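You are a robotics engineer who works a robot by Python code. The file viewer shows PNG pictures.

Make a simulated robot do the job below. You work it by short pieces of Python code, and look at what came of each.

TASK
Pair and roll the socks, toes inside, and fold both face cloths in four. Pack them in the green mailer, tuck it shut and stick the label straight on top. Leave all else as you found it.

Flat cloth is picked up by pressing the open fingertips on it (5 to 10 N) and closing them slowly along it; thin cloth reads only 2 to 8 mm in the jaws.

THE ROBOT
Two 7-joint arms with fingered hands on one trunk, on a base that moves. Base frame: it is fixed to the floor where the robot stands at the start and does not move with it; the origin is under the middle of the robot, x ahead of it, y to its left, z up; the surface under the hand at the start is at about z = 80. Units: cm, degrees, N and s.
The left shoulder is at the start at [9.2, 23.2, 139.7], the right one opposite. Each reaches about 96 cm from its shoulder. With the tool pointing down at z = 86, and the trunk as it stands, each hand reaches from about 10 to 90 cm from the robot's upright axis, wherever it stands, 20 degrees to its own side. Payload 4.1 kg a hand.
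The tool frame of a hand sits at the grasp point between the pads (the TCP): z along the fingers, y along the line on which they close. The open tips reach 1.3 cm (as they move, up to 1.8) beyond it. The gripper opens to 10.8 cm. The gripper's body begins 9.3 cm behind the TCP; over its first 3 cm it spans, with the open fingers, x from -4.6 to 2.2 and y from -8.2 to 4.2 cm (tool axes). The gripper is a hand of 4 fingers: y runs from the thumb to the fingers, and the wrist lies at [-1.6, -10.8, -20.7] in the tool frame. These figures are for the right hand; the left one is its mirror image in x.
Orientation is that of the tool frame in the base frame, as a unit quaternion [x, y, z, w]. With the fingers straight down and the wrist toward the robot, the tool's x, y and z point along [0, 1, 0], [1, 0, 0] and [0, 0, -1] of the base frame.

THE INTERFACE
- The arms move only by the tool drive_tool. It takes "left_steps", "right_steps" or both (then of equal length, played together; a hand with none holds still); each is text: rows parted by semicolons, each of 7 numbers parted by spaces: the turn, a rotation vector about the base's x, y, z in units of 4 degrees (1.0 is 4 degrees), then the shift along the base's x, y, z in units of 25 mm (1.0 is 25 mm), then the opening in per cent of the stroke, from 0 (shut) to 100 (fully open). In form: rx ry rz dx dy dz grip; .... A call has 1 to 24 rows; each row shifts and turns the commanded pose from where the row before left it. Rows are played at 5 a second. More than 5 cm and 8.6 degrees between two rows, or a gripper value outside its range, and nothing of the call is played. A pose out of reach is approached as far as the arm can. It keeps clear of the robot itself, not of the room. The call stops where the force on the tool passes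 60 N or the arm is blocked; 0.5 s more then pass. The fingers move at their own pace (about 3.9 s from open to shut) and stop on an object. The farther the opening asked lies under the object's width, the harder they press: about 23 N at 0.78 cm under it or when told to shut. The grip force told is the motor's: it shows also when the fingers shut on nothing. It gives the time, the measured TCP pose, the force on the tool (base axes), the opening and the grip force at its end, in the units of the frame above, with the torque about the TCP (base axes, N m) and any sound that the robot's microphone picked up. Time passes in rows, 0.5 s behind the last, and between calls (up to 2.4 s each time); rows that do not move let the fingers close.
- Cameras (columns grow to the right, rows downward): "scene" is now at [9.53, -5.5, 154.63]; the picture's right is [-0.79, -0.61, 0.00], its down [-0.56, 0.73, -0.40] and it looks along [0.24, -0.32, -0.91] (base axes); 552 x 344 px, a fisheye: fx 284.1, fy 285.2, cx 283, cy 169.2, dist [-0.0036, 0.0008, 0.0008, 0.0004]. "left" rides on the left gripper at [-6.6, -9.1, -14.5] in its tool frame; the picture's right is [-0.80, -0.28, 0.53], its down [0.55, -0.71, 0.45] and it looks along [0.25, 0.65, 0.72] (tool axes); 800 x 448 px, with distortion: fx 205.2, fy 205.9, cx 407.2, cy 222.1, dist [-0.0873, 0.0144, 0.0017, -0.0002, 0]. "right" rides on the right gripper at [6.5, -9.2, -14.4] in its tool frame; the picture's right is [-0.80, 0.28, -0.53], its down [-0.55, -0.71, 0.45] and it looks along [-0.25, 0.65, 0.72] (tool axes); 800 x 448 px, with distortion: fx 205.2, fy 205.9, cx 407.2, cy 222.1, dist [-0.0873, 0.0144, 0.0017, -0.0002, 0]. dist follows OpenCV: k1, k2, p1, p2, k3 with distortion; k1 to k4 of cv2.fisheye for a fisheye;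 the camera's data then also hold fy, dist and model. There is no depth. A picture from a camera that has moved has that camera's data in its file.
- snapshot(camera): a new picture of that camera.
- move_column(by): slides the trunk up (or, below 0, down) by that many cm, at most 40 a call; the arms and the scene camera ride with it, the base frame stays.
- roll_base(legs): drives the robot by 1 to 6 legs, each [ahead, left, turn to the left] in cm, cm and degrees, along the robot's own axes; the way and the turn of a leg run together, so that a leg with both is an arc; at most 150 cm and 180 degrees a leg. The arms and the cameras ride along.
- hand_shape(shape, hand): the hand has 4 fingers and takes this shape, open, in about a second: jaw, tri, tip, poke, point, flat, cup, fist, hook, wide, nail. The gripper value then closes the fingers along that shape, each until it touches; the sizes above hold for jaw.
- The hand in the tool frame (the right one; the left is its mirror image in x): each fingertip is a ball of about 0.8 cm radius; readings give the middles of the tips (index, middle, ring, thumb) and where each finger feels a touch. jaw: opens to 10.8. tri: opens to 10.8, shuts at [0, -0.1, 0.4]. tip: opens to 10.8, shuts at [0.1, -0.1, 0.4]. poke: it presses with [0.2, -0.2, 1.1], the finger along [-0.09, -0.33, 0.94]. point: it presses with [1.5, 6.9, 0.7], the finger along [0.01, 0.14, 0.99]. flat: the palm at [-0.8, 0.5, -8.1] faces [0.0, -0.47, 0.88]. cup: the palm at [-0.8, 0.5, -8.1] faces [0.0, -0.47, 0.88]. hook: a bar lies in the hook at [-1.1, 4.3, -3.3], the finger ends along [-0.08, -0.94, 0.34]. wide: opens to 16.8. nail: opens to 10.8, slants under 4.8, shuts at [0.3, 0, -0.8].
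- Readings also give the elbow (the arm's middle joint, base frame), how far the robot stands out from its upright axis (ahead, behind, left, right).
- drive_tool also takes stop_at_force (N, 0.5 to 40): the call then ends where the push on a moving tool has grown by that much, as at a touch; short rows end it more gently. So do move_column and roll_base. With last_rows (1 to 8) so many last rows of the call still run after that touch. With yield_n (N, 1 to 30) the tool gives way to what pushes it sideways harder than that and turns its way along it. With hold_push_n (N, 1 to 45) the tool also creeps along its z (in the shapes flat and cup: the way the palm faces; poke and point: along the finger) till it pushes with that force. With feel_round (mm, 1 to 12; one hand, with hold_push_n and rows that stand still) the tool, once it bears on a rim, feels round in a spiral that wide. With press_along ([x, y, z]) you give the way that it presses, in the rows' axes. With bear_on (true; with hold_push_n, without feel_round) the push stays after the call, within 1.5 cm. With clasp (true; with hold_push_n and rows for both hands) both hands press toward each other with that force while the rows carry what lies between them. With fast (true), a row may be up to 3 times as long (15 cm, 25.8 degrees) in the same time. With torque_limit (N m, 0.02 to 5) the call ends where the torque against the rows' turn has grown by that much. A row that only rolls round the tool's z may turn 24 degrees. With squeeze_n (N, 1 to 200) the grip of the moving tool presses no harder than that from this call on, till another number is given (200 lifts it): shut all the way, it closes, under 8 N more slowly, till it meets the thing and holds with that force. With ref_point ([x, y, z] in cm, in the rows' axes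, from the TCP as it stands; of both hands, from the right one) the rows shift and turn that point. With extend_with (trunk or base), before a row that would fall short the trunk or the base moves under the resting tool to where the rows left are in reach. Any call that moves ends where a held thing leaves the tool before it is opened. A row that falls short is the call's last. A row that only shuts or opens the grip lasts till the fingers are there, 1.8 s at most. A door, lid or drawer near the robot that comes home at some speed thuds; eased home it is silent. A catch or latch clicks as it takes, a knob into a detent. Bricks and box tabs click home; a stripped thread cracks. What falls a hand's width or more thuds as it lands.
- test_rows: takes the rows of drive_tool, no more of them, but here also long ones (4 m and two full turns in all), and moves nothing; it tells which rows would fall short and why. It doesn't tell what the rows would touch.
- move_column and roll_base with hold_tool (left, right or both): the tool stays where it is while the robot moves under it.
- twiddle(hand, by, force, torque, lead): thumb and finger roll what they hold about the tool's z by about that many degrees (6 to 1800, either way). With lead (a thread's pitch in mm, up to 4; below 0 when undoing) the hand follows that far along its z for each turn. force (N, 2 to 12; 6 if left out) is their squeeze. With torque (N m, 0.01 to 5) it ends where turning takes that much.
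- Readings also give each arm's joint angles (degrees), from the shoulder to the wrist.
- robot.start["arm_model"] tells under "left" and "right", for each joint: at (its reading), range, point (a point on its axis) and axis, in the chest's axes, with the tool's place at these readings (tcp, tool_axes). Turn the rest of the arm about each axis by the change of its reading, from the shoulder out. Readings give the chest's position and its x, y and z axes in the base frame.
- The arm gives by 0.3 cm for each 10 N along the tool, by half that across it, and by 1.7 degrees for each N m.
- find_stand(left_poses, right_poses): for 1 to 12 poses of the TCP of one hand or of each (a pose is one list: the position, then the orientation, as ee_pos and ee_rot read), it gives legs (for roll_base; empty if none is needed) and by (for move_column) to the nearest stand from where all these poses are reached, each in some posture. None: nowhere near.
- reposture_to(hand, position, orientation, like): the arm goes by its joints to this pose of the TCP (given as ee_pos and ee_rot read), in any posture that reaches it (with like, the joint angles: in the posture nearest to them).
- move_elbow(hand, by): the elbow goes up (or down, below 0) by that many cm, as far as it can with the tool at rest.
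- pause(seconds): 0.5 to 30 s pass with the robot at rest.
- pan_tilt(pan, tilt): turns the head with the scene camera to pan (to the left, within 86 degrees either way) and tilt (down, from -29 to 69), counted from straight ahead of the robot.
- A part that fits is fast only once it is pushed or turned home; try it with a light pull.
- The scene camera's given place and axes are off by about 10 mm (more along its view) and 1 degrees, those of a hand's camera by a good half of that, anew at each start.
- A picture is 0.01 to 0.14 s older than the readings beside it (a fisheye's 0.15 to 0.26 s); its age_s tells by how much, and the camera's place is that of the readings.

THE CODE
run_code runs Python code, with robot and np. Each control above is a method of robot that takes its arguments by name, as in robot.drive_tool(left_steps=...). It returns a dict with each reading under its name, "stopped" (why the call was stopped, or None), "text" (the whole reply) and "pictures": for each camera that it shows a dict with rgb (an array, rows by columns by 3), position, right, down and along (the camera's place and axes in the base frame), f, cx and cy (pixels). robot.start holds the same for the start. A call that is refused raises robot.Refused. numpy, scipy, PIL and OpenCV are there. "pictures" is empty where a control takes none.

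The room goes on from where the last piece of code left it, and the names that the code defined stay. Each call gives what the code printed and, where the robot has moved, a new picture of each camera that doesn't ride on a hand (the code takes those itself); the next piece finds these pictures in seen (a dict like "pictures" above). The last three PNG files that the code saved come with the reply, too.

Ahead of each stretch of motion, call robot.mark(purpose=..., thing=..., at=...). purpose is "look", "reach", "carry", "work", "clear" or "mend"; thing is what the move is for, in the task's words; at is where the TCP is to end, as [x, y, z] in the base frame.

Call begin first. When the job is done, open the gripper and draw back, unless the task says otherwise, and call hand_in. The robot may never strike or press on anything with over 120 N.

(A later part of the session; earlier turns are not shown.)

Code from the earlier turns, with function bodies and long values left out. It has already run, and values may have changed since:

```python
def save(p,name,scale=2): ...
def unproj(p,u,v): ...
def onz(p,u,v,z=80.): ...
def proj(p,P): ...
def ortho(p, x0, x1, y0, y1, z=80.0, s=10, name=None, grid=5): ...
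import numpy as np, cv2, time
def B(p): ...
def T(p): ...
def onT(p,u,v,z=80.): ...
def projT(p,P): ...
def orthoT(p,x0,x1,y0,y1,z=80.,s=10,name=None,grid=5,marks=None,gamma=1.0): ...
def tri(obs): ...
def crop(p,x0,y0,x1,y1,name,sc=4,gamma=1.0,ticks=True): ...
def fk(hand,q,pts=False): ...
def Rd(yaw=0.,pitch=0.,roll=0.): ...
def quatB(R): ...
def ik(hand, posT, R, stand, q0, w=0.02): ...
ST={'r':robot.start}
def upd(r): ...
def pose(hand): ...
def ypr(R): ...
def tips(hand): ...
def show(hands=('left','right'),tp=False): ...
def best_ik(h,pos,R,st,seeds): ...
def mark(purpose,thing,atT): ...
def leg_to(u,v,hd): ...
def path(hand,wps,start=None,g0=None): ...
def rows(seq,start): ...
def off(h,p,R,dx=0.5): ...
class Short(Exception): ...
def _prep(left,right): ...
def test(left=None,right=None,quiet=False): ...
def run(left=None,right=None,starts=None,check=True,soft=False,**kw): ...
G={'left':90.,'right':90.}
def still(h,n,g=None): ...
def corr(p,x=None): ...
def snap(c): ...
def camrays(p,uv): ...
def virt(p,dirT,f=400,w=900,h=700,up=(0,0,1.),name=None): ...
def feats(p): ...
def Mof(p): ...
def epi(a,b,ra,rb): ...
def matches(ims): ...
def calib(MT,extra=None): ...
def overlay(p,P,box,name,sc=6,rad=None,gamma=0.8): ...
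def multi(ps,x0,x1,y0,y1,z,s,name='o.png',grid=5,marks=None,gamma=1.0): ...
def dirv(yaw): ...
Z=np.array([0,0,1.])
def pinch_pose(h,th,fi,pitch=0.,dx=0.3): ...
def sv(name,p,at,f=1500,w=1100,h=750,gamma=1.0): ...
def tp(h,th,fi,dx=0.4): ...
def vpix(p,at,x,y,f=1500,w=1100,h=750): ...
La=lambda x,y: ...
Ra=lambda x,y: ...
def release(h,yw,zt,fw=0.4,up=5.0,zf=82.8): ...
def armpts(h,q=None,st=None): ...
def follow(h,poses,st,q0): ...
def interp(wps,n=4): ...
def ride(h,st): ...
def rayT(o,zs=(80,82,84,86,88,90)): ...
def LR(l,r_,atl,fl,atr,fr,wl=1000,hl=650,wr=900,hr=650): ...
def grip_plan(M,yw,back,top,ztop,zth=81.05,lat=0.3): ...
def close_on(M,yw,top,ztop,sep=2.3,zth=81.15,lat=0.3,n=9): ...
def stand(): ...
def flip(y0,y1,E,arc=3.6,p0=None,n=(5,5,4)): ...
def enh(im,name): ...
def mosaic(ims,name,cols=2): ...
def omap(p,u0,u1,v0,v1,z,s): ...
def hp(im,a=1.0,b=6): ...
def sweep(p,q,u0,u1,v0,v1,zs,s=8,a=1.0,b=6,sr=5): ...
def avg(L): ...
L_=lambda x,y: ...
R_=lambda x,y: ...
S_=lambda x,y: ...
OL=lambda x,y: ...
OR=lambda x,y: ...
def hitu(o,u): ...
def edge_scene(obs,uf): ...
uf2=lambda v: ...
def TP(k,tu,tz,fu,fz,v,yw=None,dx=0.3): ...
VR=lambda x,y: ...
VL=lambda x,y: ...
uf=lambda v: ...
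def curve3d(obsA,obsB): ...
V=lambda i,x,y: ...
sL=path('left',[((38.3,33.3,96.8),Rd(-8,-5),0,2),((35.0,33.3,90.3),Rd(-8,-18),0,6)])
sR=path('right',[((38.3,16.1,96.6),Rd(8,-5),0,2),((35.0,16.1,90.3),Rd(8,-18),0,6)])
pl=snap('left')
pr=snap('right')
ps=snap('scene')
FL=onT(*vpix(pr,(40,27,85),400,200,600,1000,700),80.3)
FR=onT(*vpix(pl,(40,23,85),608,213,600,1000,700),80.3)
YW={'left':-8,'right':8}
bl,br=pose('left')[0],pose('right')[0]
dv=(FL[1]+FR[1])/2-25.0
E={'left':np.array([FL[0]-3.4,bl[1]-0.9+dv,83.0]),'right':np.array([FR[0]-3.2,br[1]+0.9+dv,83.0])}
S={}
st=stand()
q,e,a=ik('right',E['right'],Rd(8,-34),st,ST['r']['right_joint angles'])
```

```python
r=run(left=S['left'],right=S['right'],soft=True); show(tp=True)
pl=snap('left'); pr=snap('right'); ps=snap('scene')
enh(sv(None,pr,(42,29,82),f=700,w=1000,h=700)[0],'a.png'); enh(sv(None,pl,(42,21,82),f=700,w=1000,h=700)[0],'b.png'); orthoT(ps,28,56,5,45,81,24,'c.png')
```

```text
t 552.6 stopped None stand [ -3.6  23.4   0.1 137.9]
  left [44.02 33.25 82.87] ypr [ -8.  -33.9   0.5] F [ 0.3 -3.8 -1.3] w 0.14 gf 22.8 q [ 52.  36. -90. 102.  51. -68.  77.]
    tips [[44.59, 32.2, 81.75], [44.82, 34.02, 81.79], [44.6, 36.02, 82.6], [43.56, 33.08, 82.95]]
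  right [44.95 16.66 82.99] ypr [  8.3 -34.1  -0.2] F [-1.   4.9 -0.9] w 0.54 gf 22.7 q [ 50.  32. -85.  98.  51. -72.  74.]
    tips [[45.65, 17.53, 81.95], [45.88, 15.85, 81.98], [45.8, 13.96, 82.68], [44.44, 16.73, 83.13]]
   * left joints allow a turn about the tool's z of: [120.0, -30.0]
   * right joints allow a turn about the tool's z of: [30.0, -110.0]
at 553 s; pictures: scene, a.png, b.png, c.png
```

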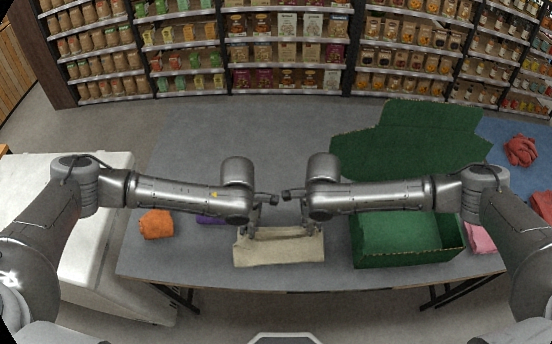

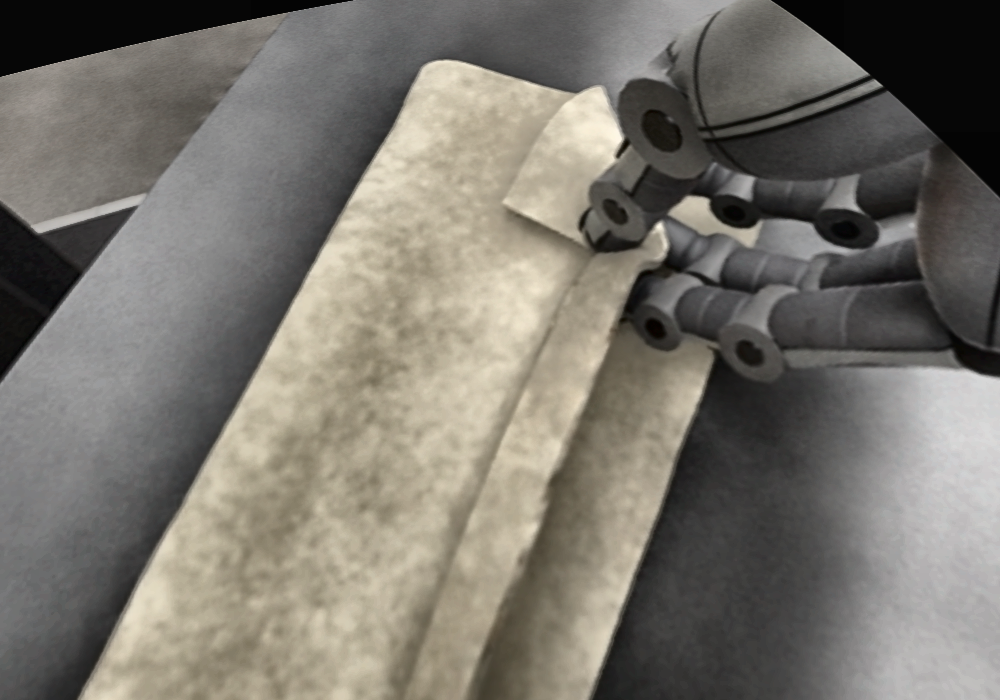

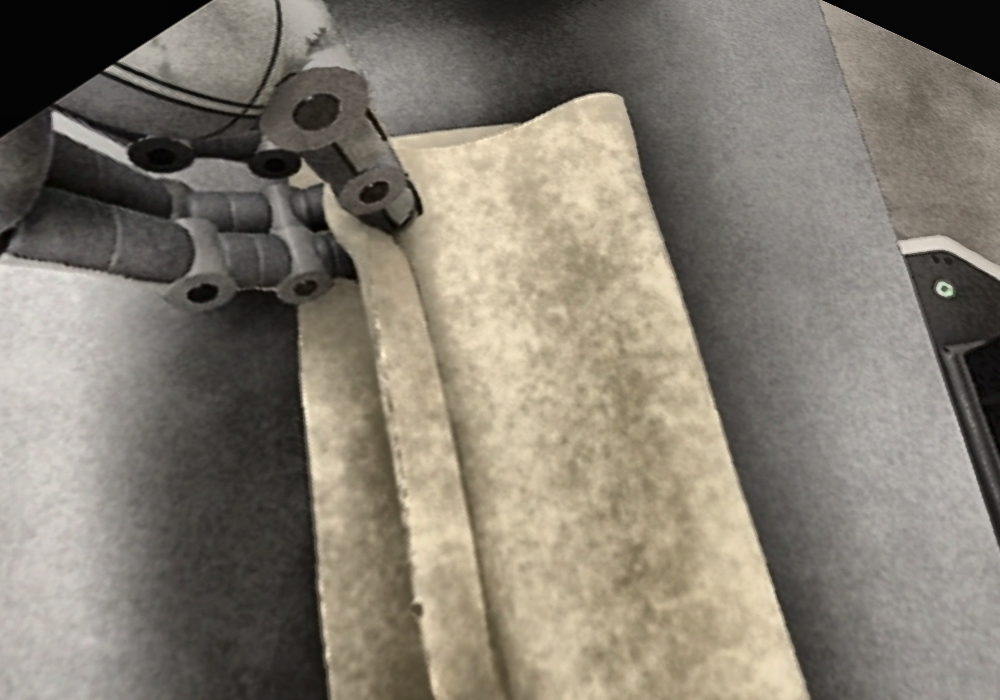

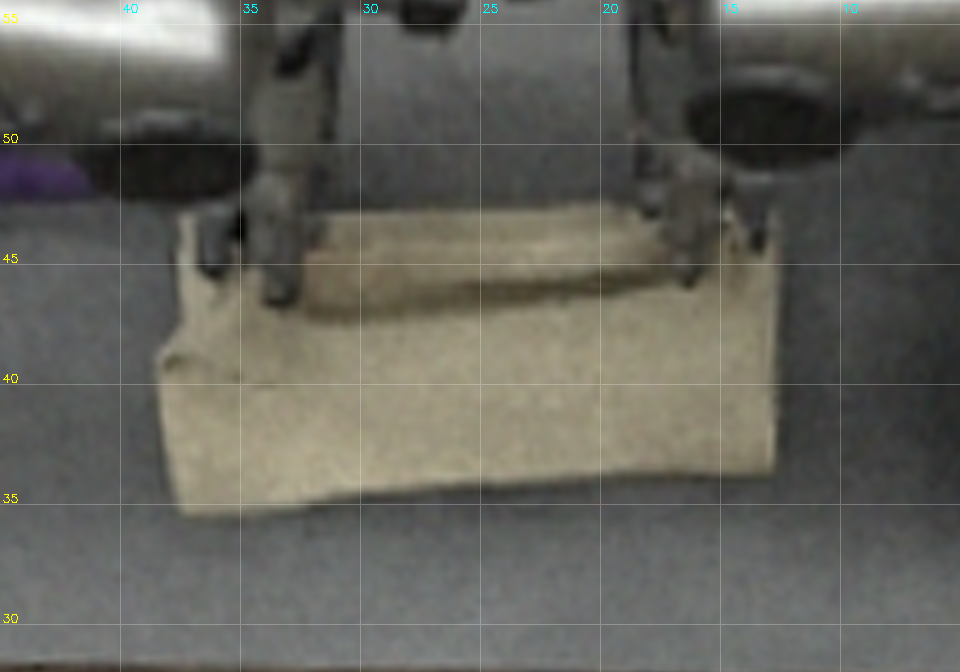

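```python
import inspect
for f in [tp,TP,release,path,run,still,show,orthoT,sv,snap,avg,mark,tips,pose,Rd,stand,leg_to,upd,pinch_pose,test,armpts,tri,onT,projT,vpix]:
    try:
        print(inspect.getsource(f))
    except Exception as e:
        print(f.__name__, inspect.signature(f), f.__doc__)
print(YW,G)
show()
```

```text
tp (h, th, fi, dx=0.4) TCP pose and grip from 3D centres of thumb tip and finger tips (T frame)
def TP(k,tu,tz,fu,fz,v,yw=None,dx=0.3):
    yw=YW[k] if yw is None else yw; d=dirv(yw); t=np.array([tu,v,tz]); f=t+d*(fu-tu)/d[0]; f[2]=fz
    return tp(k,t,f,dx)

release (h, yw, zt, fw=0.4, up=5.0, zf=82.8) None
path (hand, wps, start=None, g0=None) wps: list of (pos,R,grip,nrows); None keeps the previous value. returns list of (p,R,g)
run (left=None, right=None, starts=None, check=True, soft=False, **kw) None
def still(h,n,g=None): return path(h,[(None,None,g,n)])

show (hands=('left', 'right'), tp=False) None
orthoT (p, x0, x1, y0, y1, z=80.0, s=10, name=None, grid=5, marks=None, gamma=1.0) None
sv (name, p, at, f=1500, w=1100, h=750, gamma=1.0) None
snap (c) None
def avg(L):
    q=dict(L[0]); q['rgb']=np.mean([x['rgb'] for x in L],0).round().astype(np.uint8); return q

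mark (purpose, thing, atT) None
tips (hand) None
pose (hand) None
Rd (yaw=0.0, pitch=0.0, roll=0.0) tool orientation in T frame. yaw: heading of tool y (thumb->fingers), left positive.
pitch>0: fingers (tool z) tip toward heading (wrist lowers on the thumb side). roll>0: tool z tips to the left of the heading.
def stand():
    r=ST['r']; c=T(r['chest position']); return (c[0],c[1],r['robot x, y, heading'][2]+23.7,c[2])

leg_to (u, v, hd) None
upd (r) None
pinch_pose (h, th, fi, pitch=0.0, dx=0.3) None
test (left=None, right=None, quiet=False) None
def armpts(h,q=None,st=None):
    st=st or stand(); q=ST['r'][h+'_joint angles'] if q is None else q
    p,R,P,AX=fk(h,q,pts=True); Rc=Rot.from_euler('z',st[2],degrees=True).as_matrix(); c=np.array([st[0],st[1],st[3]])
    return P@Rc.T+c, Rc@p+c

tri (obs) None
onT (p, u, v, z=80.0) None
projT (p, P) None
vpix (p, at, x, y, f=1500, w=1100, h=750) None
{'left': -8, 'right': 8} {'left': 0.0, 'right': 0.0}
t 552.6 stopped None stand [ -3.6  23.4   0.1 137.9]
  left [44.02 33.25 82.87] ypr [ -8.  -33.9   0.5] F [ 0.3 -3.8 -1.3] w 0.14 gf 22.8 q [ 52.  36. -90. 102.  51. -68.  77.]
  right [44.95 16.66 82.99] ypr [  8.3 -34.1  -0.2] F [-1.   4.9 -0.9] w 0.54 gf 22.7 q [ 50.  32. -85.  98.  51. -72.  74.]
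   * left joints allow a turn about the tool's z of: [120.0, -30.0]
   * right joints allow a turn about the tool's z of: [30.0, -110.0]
at 553 s; pictures: none, as the robot has not moved
```

```python
print(tips('left')); print(tips('right'))
import dis
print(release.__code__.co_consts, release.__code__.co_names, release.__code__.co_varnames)
ps=avg([snap('scene') for _ in range(3)])
pl=avg([snap('left') for _ in range(2)]); pr=avg([snap('right') for _ in range(2)])
sv('s1.png',ps,np.array([42,25,81]),f=1600)
sv('l1.png',pl,np.array([42,30,81]),f=700)
sv('r1.png',pr,np.array([42,20,81]),f=700)
```

```text
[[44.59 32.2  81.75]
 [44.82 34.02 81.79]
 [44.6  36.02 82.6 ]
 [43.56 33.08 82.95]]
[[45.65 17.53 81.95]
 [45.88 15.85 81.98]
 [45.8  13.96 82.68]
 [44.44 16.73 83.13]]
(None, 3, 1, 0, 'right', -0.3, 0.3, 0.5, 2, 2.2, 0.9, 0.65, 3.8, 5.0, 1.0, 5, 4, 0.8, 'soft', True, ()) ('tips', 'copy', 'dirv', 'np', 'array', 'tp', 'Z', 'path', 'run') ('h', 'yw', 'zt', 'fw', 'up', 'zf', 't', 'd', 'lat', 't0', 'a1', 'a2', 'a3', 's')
at 553 s; pictures: s1.png, l1.png, r1.png
```

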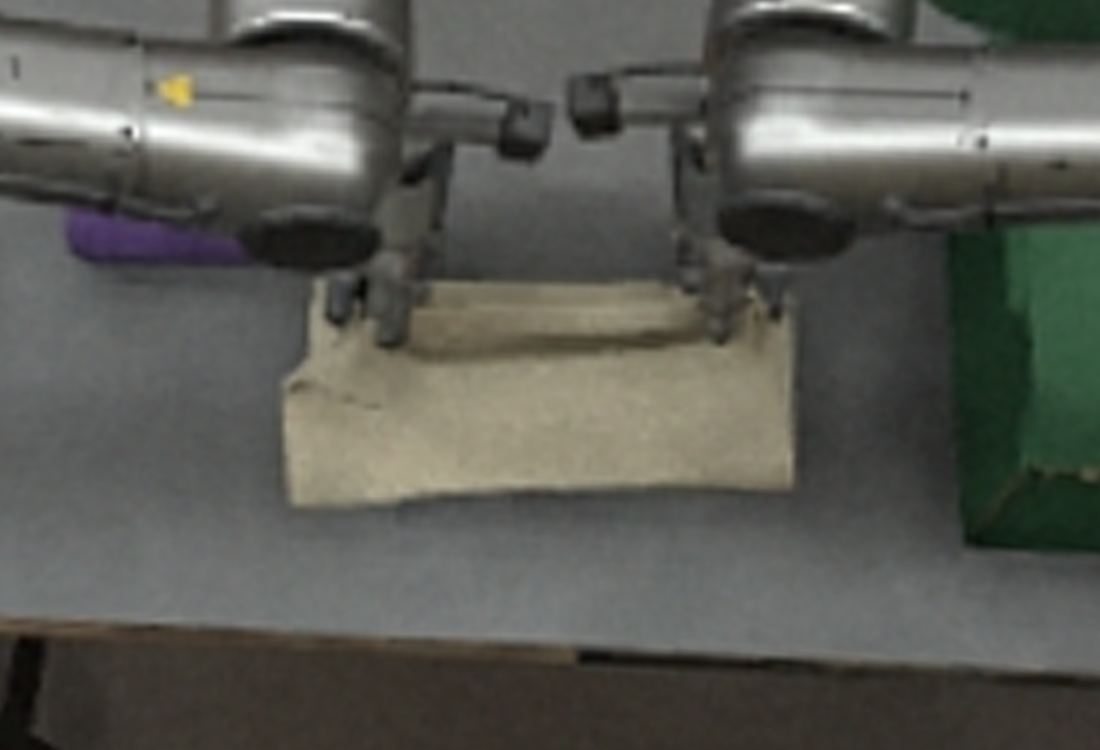

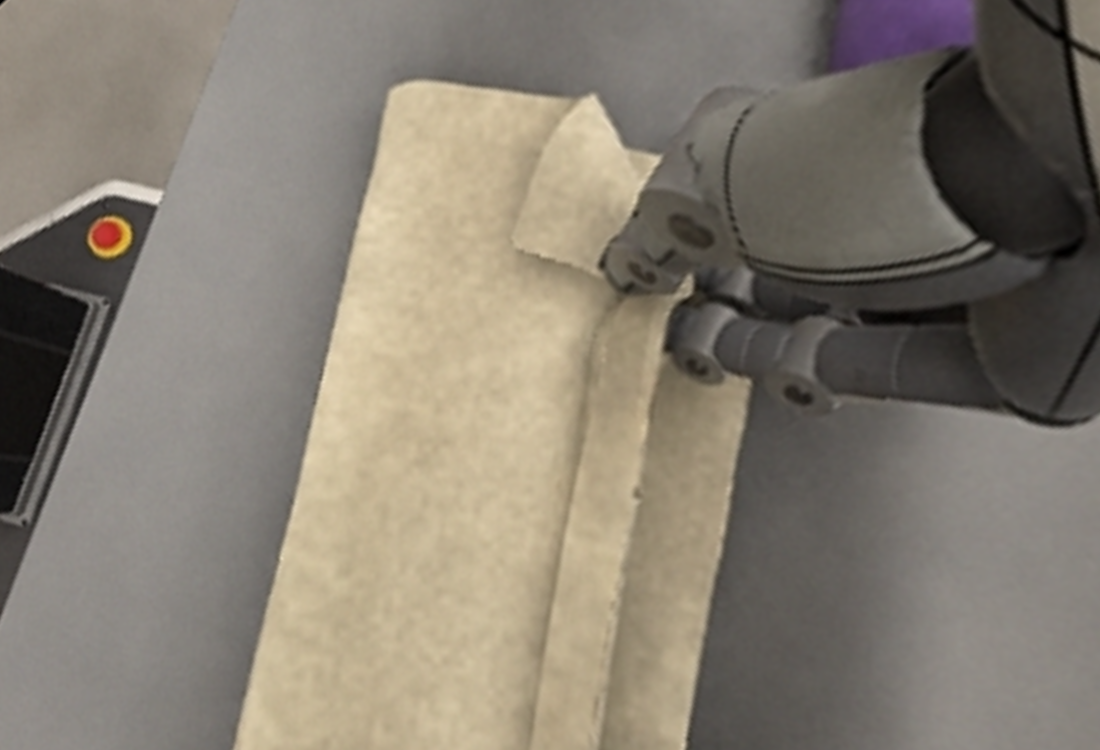

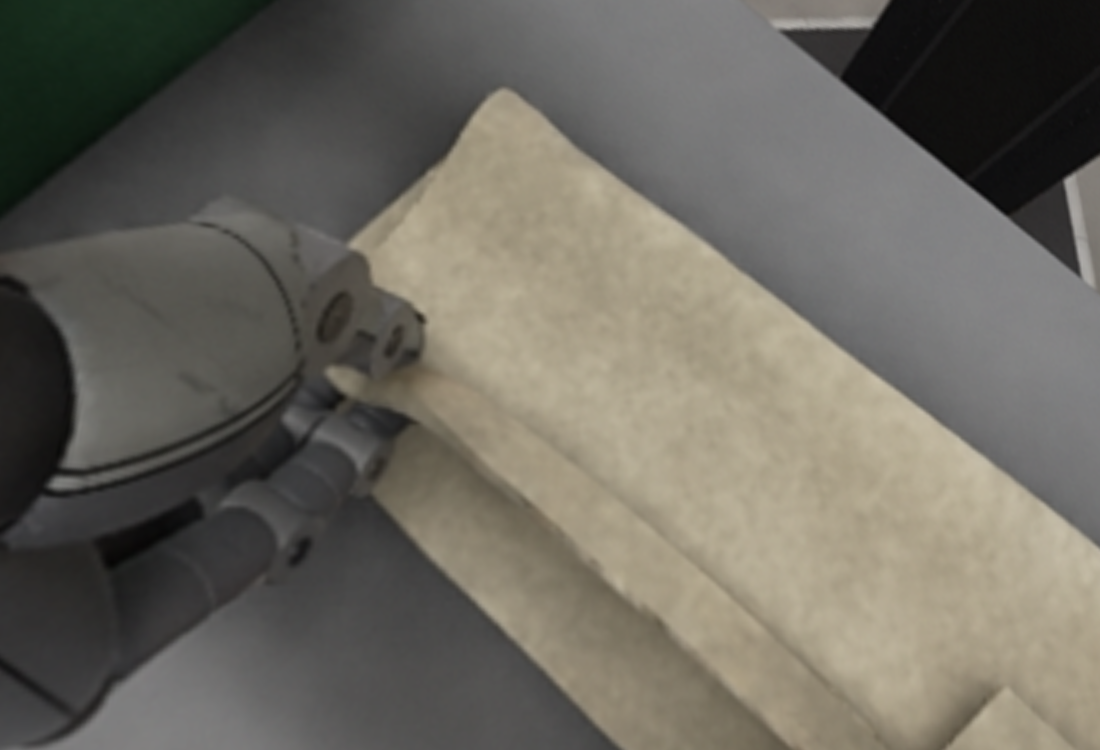

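```python
sv('l1.png',pl,np.array([43,31,82.5]),f=1500)
sv('r1.png',pr,np.array([44,19,82.5]),f=1500)
sv('l2.png',pl,np.array([44,19,82.5]),f=1500)
```

```text
at 553 s; pictures: l1.png, r1.png, l2.png
```

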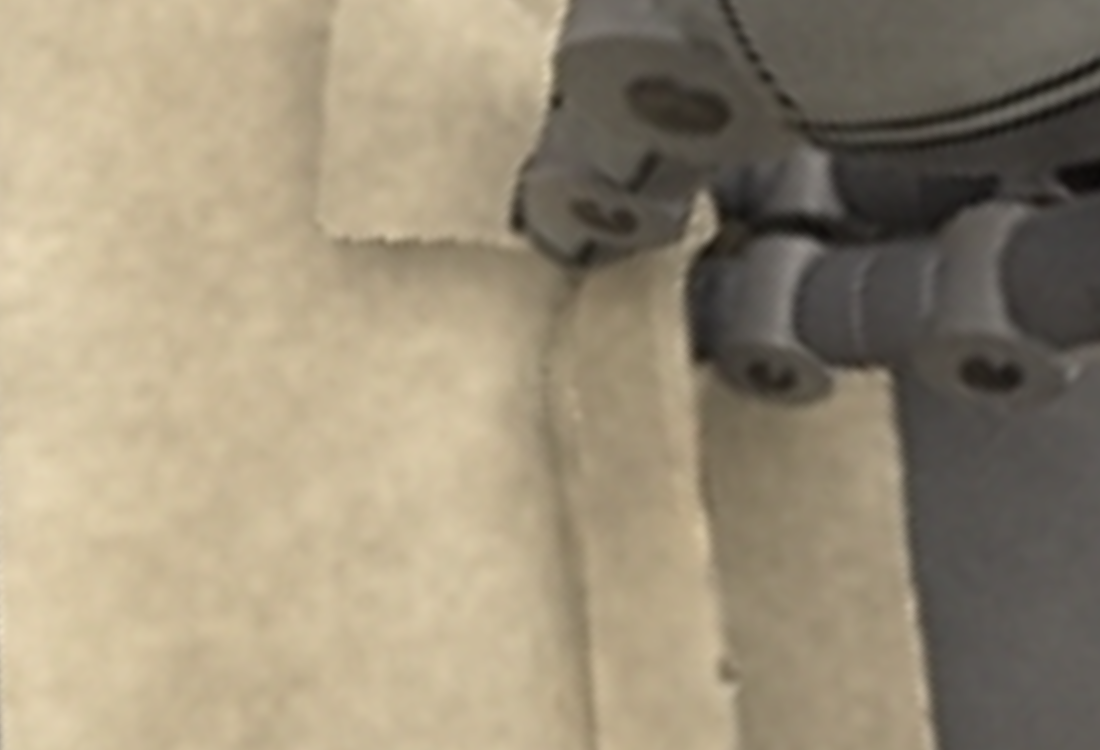

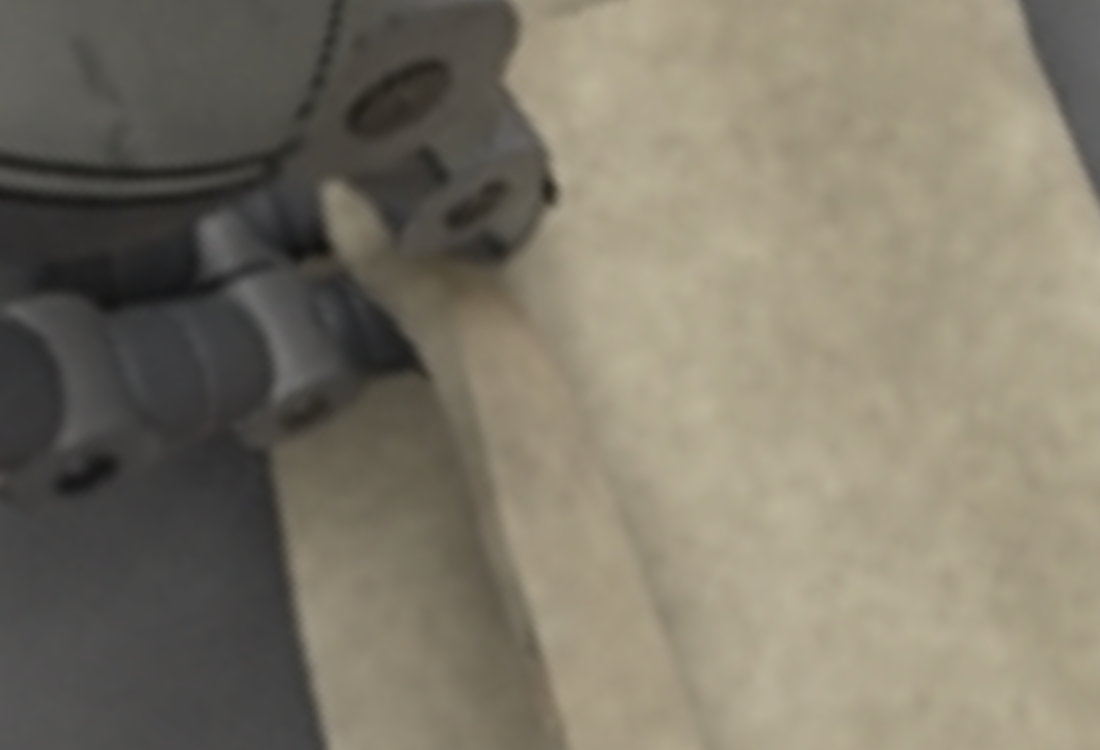

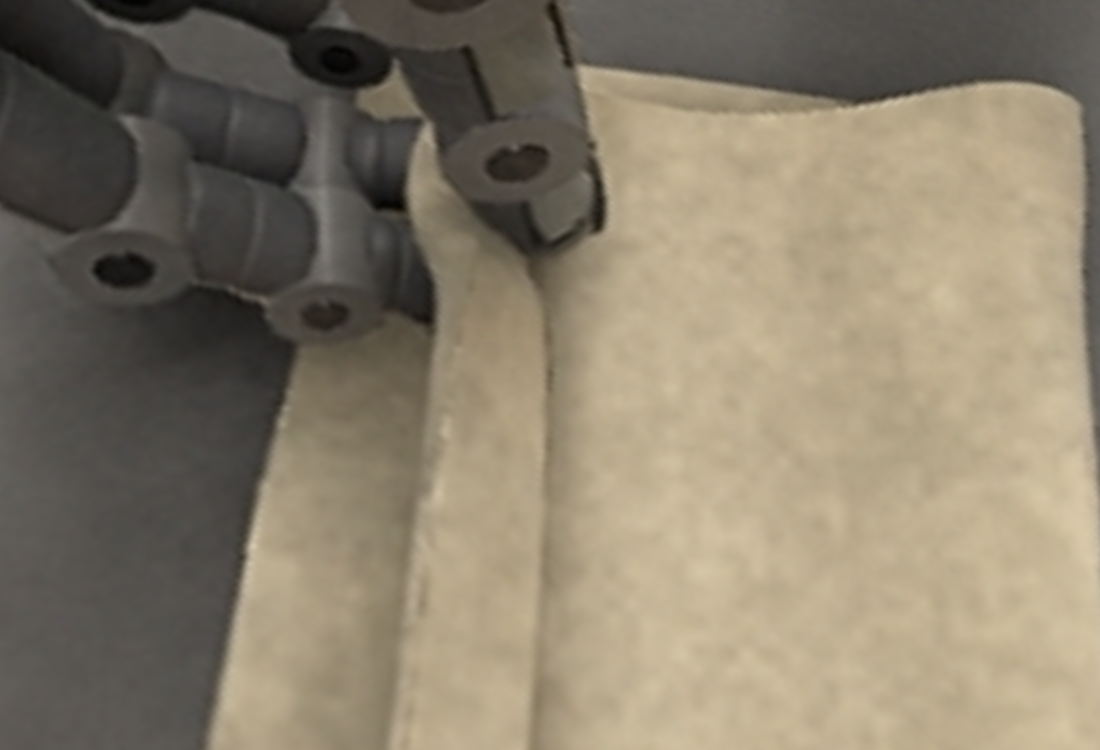

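```python
S={}
for k in ('left','right'):
    t=tips(k); th=t[3].copy(); fi=(t[0]+t[1])/2; d=dirv(YW[k]); lat=np.array([0,1.,0])*(1 if k=='left' else -1)
    w=[]
    for a,zt,b,zf,l,n in [(0.4,82.75,2.0,82.0,0.0,3),(1.2,82.4,4.2,82.2,0.25,3),(2.4,82.2,6.0,82.5,0.6,4)]:
        tt=th+d*a+lat*l; tt[2]=zt
        ff=th+d*(1.1+b)+lat*l; ff[2]=zf
        p,R,g=tp(k,tt,ff,0.3); w.append((p,R,g,n)); print(k,p.round(1),ypr(R).round(1),round(g))
    w.append((p+d*0.6+Z*1.5,R,g,2)); w.append((p+d*0.2+Z*5.5,R,g,3))
    S[k]=path(k,w)
print(test(left=S['left'],right=S['right']))
mark('clear','cream face cloth',S['left'][-1][0])
run(left=S['left'],right=S['right'],soft=True)
show()
ps=avg([snap('scene') for _ in range(3)])
pl=avg([snap('left') for _ in range(2)]); pr=avg([snap('right') for _ in range(2)])
sv('s1.png',ps,np.array([42,25,81]),f=1600)
orthoT(pl,28,56,6,44,z=80.8,s=24,name='l1.png')
orthoT(pr,28,56,6,44,z=80.8,s=24,name='r1.png')
```

```text
left [45.4 32.5 82.7] [ -8.  -15.5   0. ] 13
left [46.8 32.6 82.7] [-8.  -2.8  0. ] 25
left [48.2 32.7 82.7] [-8.   3.7  0. ] 30
right [46.2 17.3 82.7] [  8.  -15.5   0. ] 13
right [47.6 17.2 82.7] [ 8.  -2.8  0. ] 25
right [49.1 17.1 82.7] [8.  3.7 0. ] 30
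TEST(15 of 15 rows): every row is in reach
True
t 556.4 stopped None stand [ -3.72  23.4    0.1  137.9 ]
  left [48.36 32.88 88.07] ypr [-8.   3.3  0.1] F [-1.   2.  -1.3] w 3.23 gf 0.1 q [ 43.  42. -90. 113.  -0. -70.  96.]
  right [49.23 17.02 88.04] ypr [ 7.7  3.7 -0.2] F [-0.3  0.9 -1.4] w 3.23 gf 0.1 q [ 42.  38. -88. 110.   0. -72.  94.]
   * left joints allow a turn about the tool's z of: [280.0, -50.0]
   * right joints allow a turn about the tool's z of: [40.0, -360.0]
at 556 s; pictures: scene, s1.png, l1.png, r1.png
```

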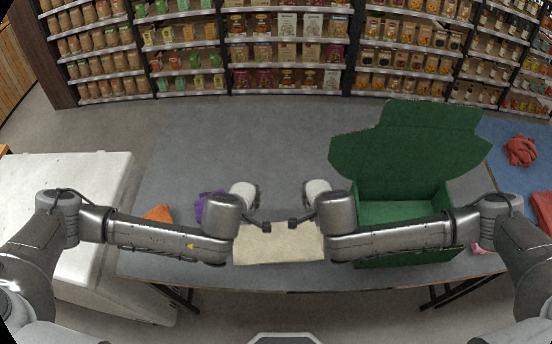

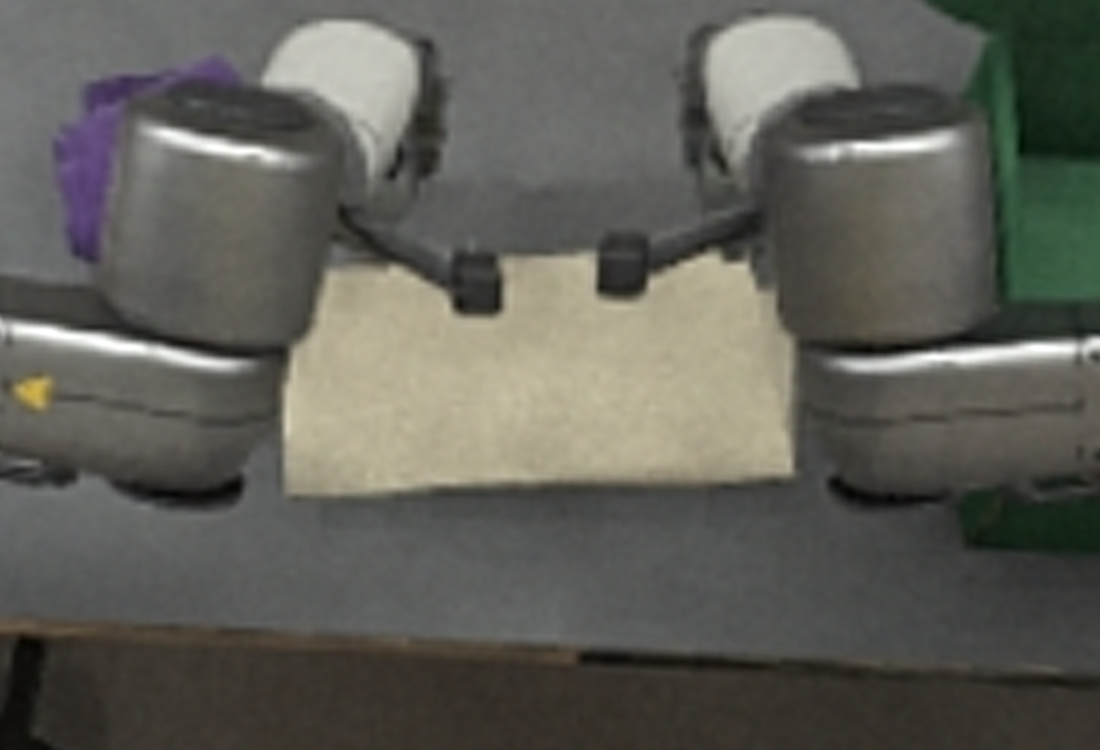

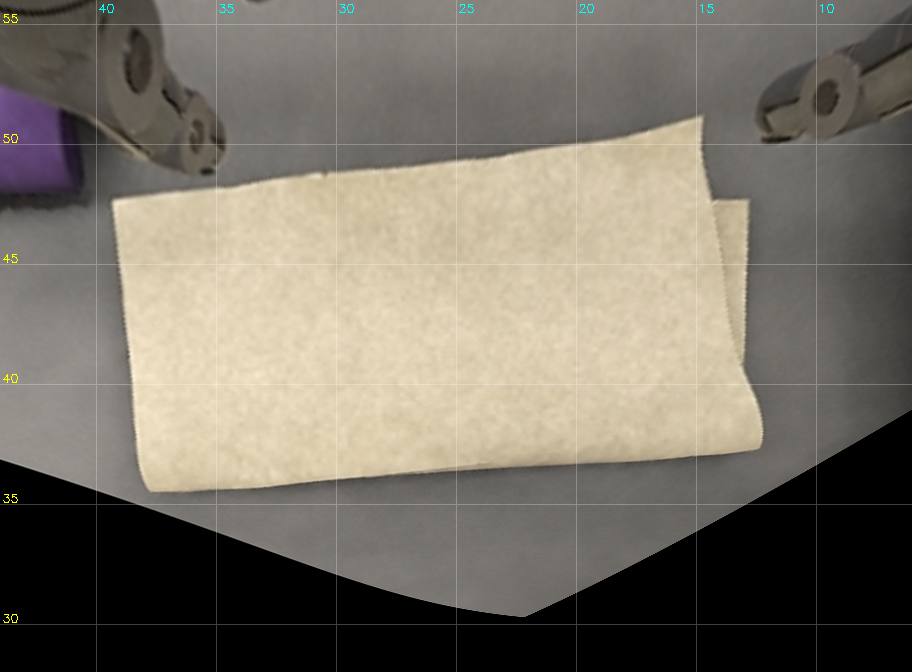

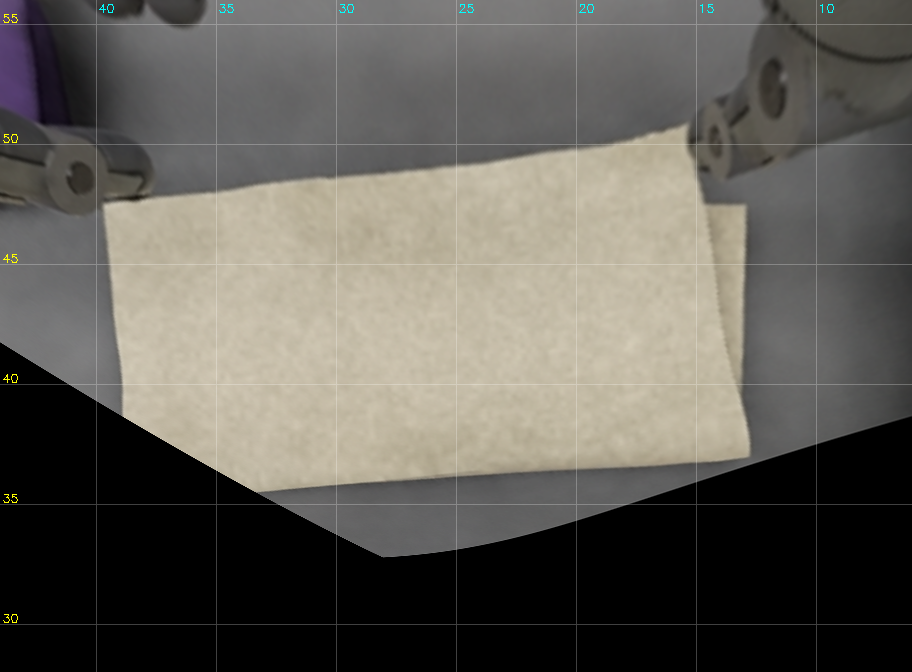

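```python
th=np.array([41.8,18.0,82.2]); fi=th+dirv(8)*4.3
p0,R0,g0=tp('right',th,fi,0.3)
print(p0,ypr(R0),g0)
pc,_=pose('right') if len(pose('right'))==2 else (pose('right')[0],None)
s=path('right',[((pc+p0)/2+np.array([-1.0,0,0.8]),R0,g0,2),(p0,R0,g0,3)])
mark('reach','cream face cloth',p0)
run(right=s)
mark('work','cream face cloth',p0+np.array([-3,-0.8,-0.5]))
run(right=still('right',4),check=False,hold_push_n=3.5)
show(('right',)); print(tips('right'))
```

```text
[43.89 18.6  82.57] [ 8. -0.  0.] 26.388888888888918
t 559.1 stopped None stand [ -3.75  23.41   0.1  137.98]
  right [43.9  18.64 81.96] ypr [7.7 0.4 0.1] F [-0.2  0.7 -0.1] w 3.02 gf 0.1 q [ 36.  33. -91. 105.  -4. -71.  96.]
   * left_mean force: [0.16, 1.7, -0.5]
   * right_mean force: [-0.22, 1.0, -0.66]
   * right joints allow a turn about the tool's z of: [30.0, -220.0]
[[45.97 19.89 81.53]
 [46.23 17.89 81.5 ]
 [46.56 16.15 82.01]
 [41.7  18.23 81.62]]
at 559 s; pictures: scene
```

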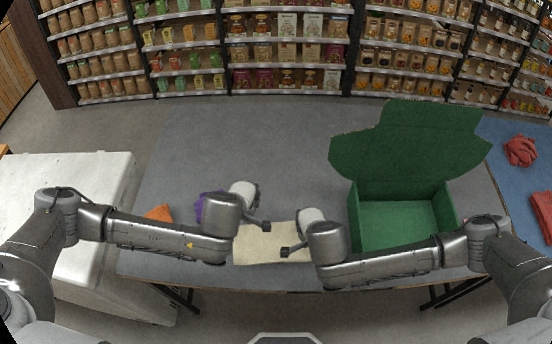

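```python
print([ (k,v) for k,v in ST['r'].items() if 'touch' in k.lower() or 'feel' in k.lower()])
pa=avg([snap('left') for _ in range(2)]); orthoT(pa,28,56,6,44,z=80.8,s=24,name='l0.png')
p,R=pose('right')[:2]
s=path('right',[(p,R,None,2),(p+np.array([-2.4,-0.7,0]),Rd(8-5.5,0,0),None,8)])
run(right=s,check=False,hold_push_n=3.0)
show(('right',)); print(tips('right'))
pl=avg([snap('left') for _ in range(2)]); pr=avg([snap('right') for _ in range(2)])
orthoT(pl,28,56,6,44,z=80.8,s=24,name='l1.png')
orthoT(pr,28,56,6,44,z=80.8,s=24,name='r1.png')
```

```text
[]
t 561.6 stopped None stand [ -3.77  23.42   0.1  137.98]
  right [41.56 17.93 81.82] ypr [ 2.8 -0.   0.2] F [1.6 0.6 1.5] w 2.14 gf 0.6 q [ 33.  33. -90. 108.  -6. -77.  98.]
   * right joints allow a turn about the tool's z of: [30.0, -220.0]
[[43.39 18.88 81.33]
 [43.48 16.99 81.47]
 [42.99 15.21 81.85]
 [39.75 17.77 81.48]]
at 562 s; pictures: scene, l0.png, l1.png, r1.png
```

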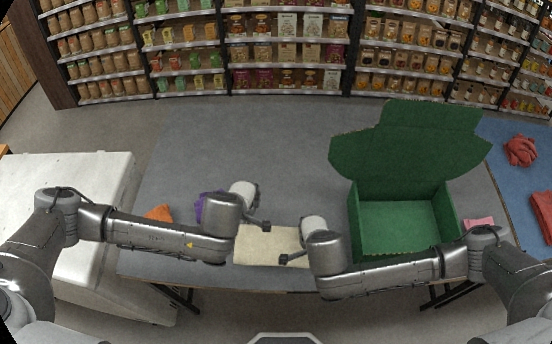

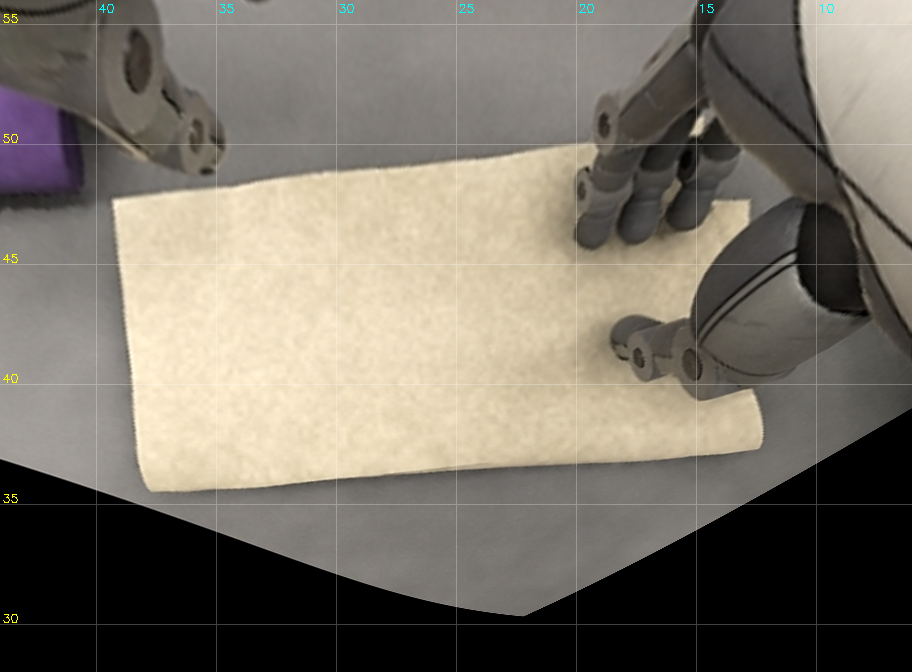

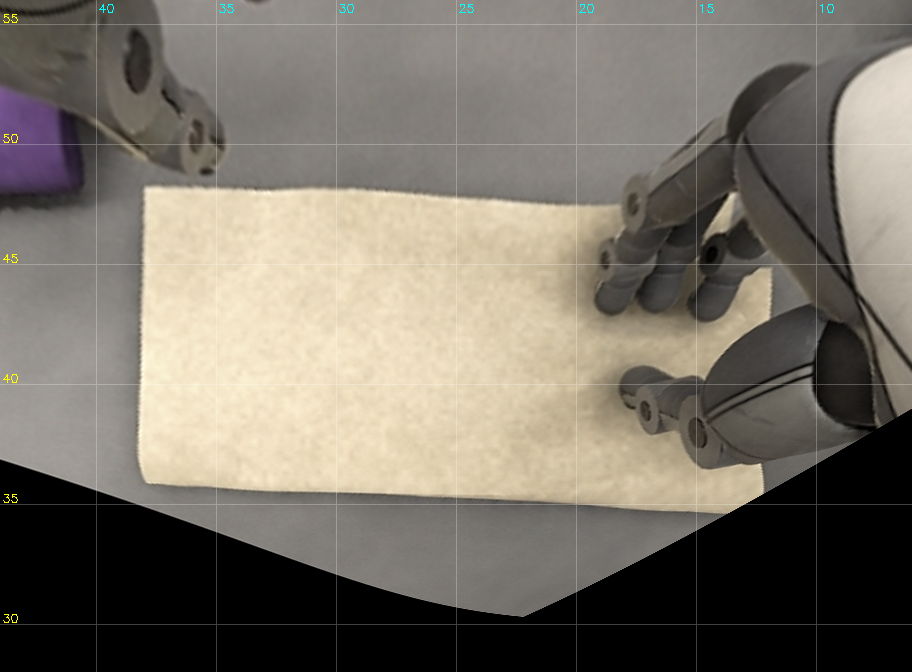

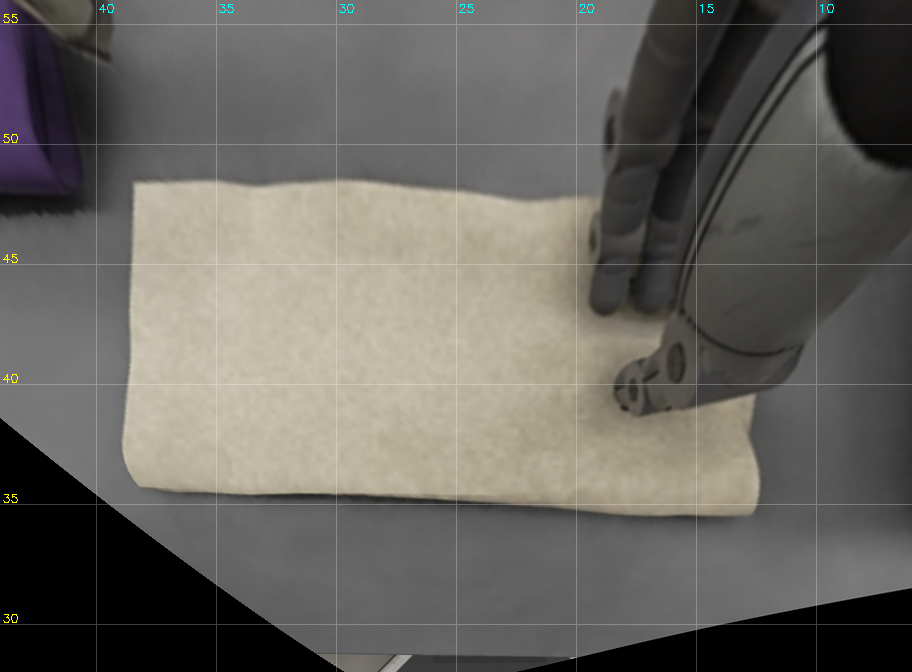

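```python
p,R=pose('right')[:2]
d=dirv(3)
fi=np.array([50.0,15.9,81.55]); th=fi-d*4.3; th[2]=82.45
p1,R1,g1=tp('right',th,fi,0.0)
print(p1,ypr(R1),g1)
s=path('right',[(p+np.array([0.2,0,1.3]),R,None,2),((p+p1)/2+np.array([1.2,0,1.3]),R1,g1,3),(p1,R1,g1,2)])
mark('mend','cream face cloth',p1)
run(right=s)
show(('right',)); print(tips('right'))
pl=avg([snap('left') for _ in range(2)]); pr=avg([snap('right') for _ in range(2)])
orthoT(pl,30,56,6,42,z=80.6,s=26,name='l1.png')
orthoT(pr,30,56,6,42,z=80.6,s=26,name='r1.png')
```

```text
[47.93 15.79 82.36] [  3.   -11.82   0.  ] 27.251634512016274
t 563.6 stopped None stand [ -3.7   23.42   0.1  138.  ]
  right [47.89 15.72 82.17] ypr [  2.8 -11.8   0.1] F [-1.   0.9 -1.1] w 2.75 gf 0.2 q [ 40.  34. -84. 102.  18. -70.  88.]
   * right joints allow a turn about the tool's z of: [40.0, -80.0]
[[49.91 16.73 81.3 ]
 [49.94 14.82 81.27]
 [50.23 13.13 81.72]
 [45.58 15.44 82.34]]
at 564 s; pictures: scene, l1.png, r1.png
```

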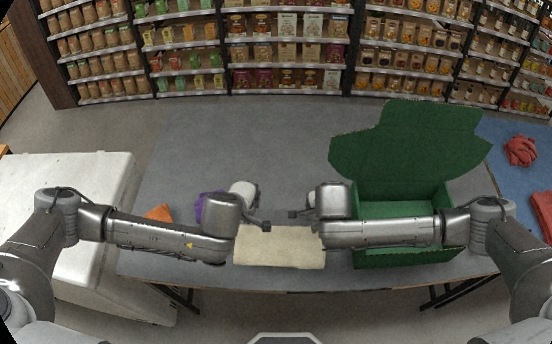

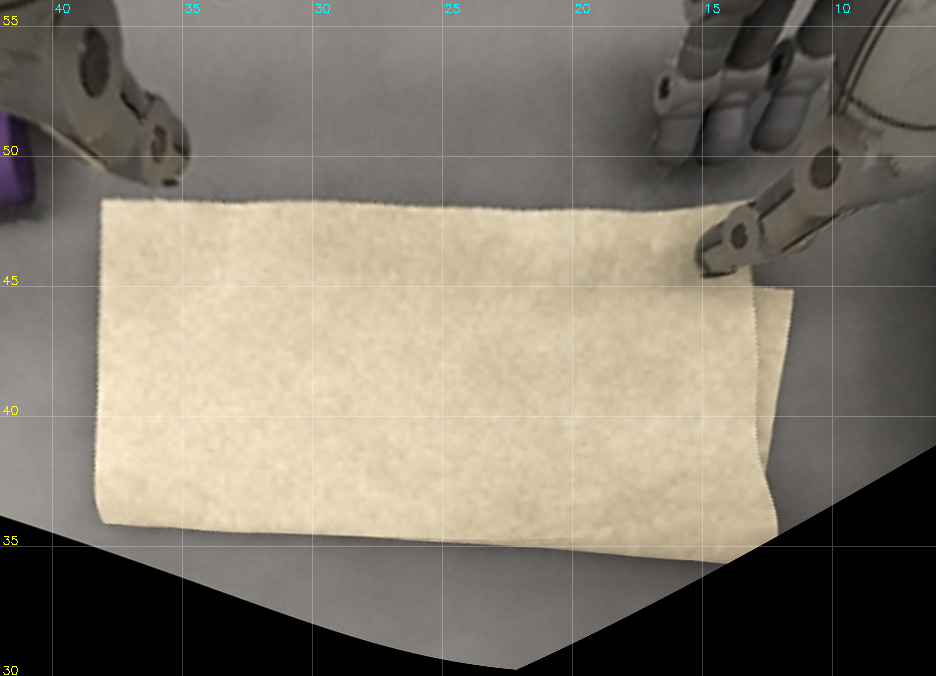

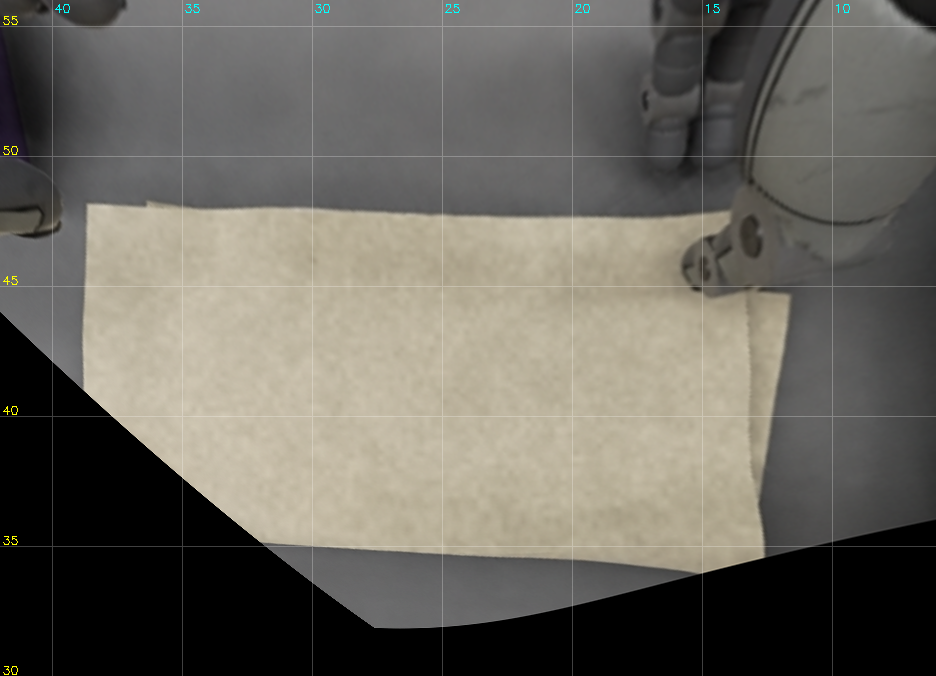

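```python
p,R=pose('right')[:2]
s=path('right',[(p+np.array([-1.2,0.3,-0.2]),R,None,2),(p+np.array([-3.9,-0.9,-0.2]),Rd(-3,-11.8,0),None,9)])
mark('work','cream face cloth',s[-1][0])
run(right=s)
show(('right',)); print(tips('right'))
pl=avg([snap('left') for _ in range(2)]); pr=avg([snap('right') for _ in range(2)])
orthoT(pl,30,56,6,42,z=80.6,s=26,name='l1.png')
orthoT(pr,30,56,6,42,z=80.6,s=26,name='r1.png')
```

```text
t 566.3 stopped None stand [ -3.72  23.39   0.1  138.04]
  right [43.95 14.82 81.95] ypr [ -2.6 -12.   -0.1] F [-0.5  1.2 -0.6] w 2.75 gf 0.1 q [ 36.  35. -84. 107.  13. -76.  94.]
   * right joints allow a turn about the tool's z of: [40.0, -360.0]
[[46.05 15.62 81.07]
 [45.91 13.72 81.05]
 [46.04 12.01 81.51]
 [41.63 14.75 82.12]]
at 566 s; pictures: scene, l1.png, r1.png
```

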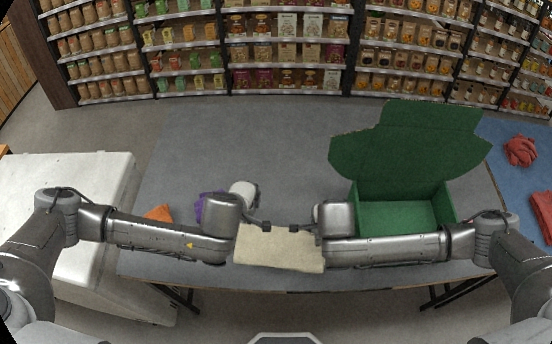

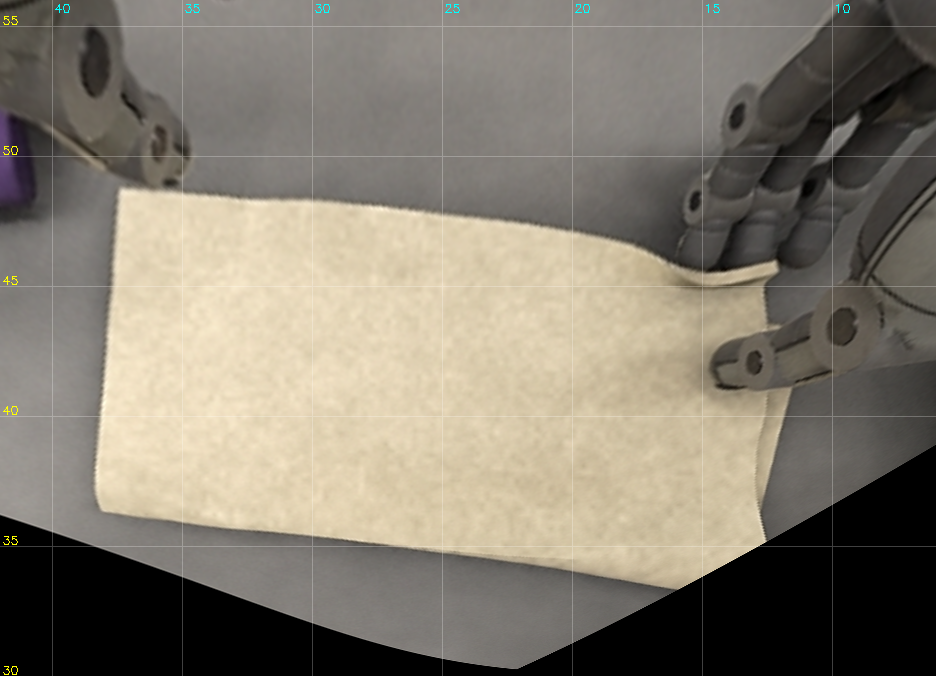

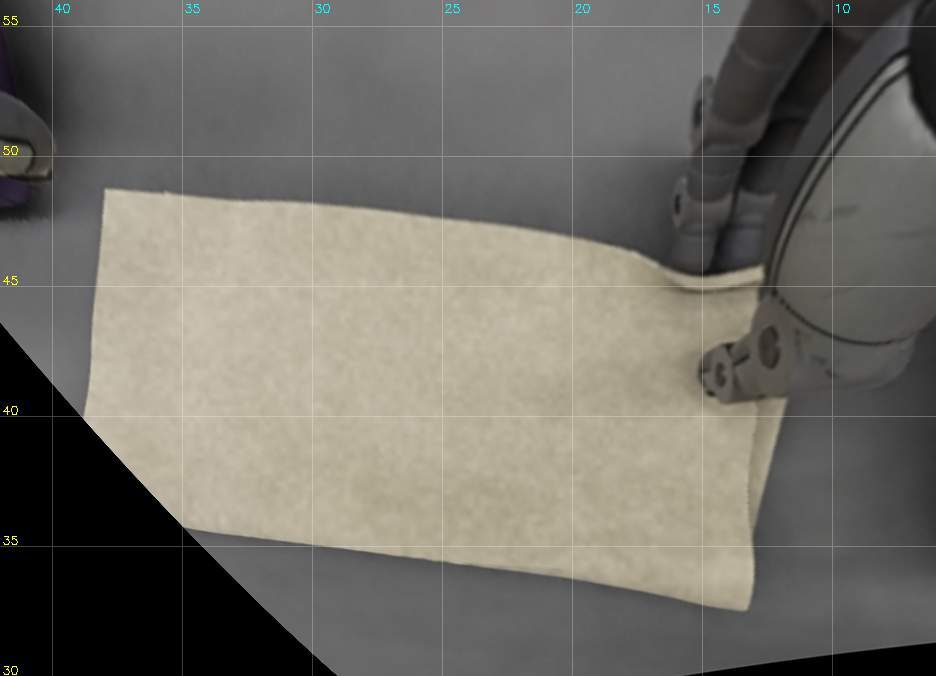

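```python
sv('l1.png',pl,np.array([44.5,14.5,81.2]),f=2200)
sv('r1.png',pr,np.array([44.5,15.5,81.2]),f=1800)
print(T(pl['position']),T(pr['position']))
```

```text
[ 36.67  27.97 101.94] [38.57 21.13 98.03]
at 566 s; pictures: l1.png, r1.png
```

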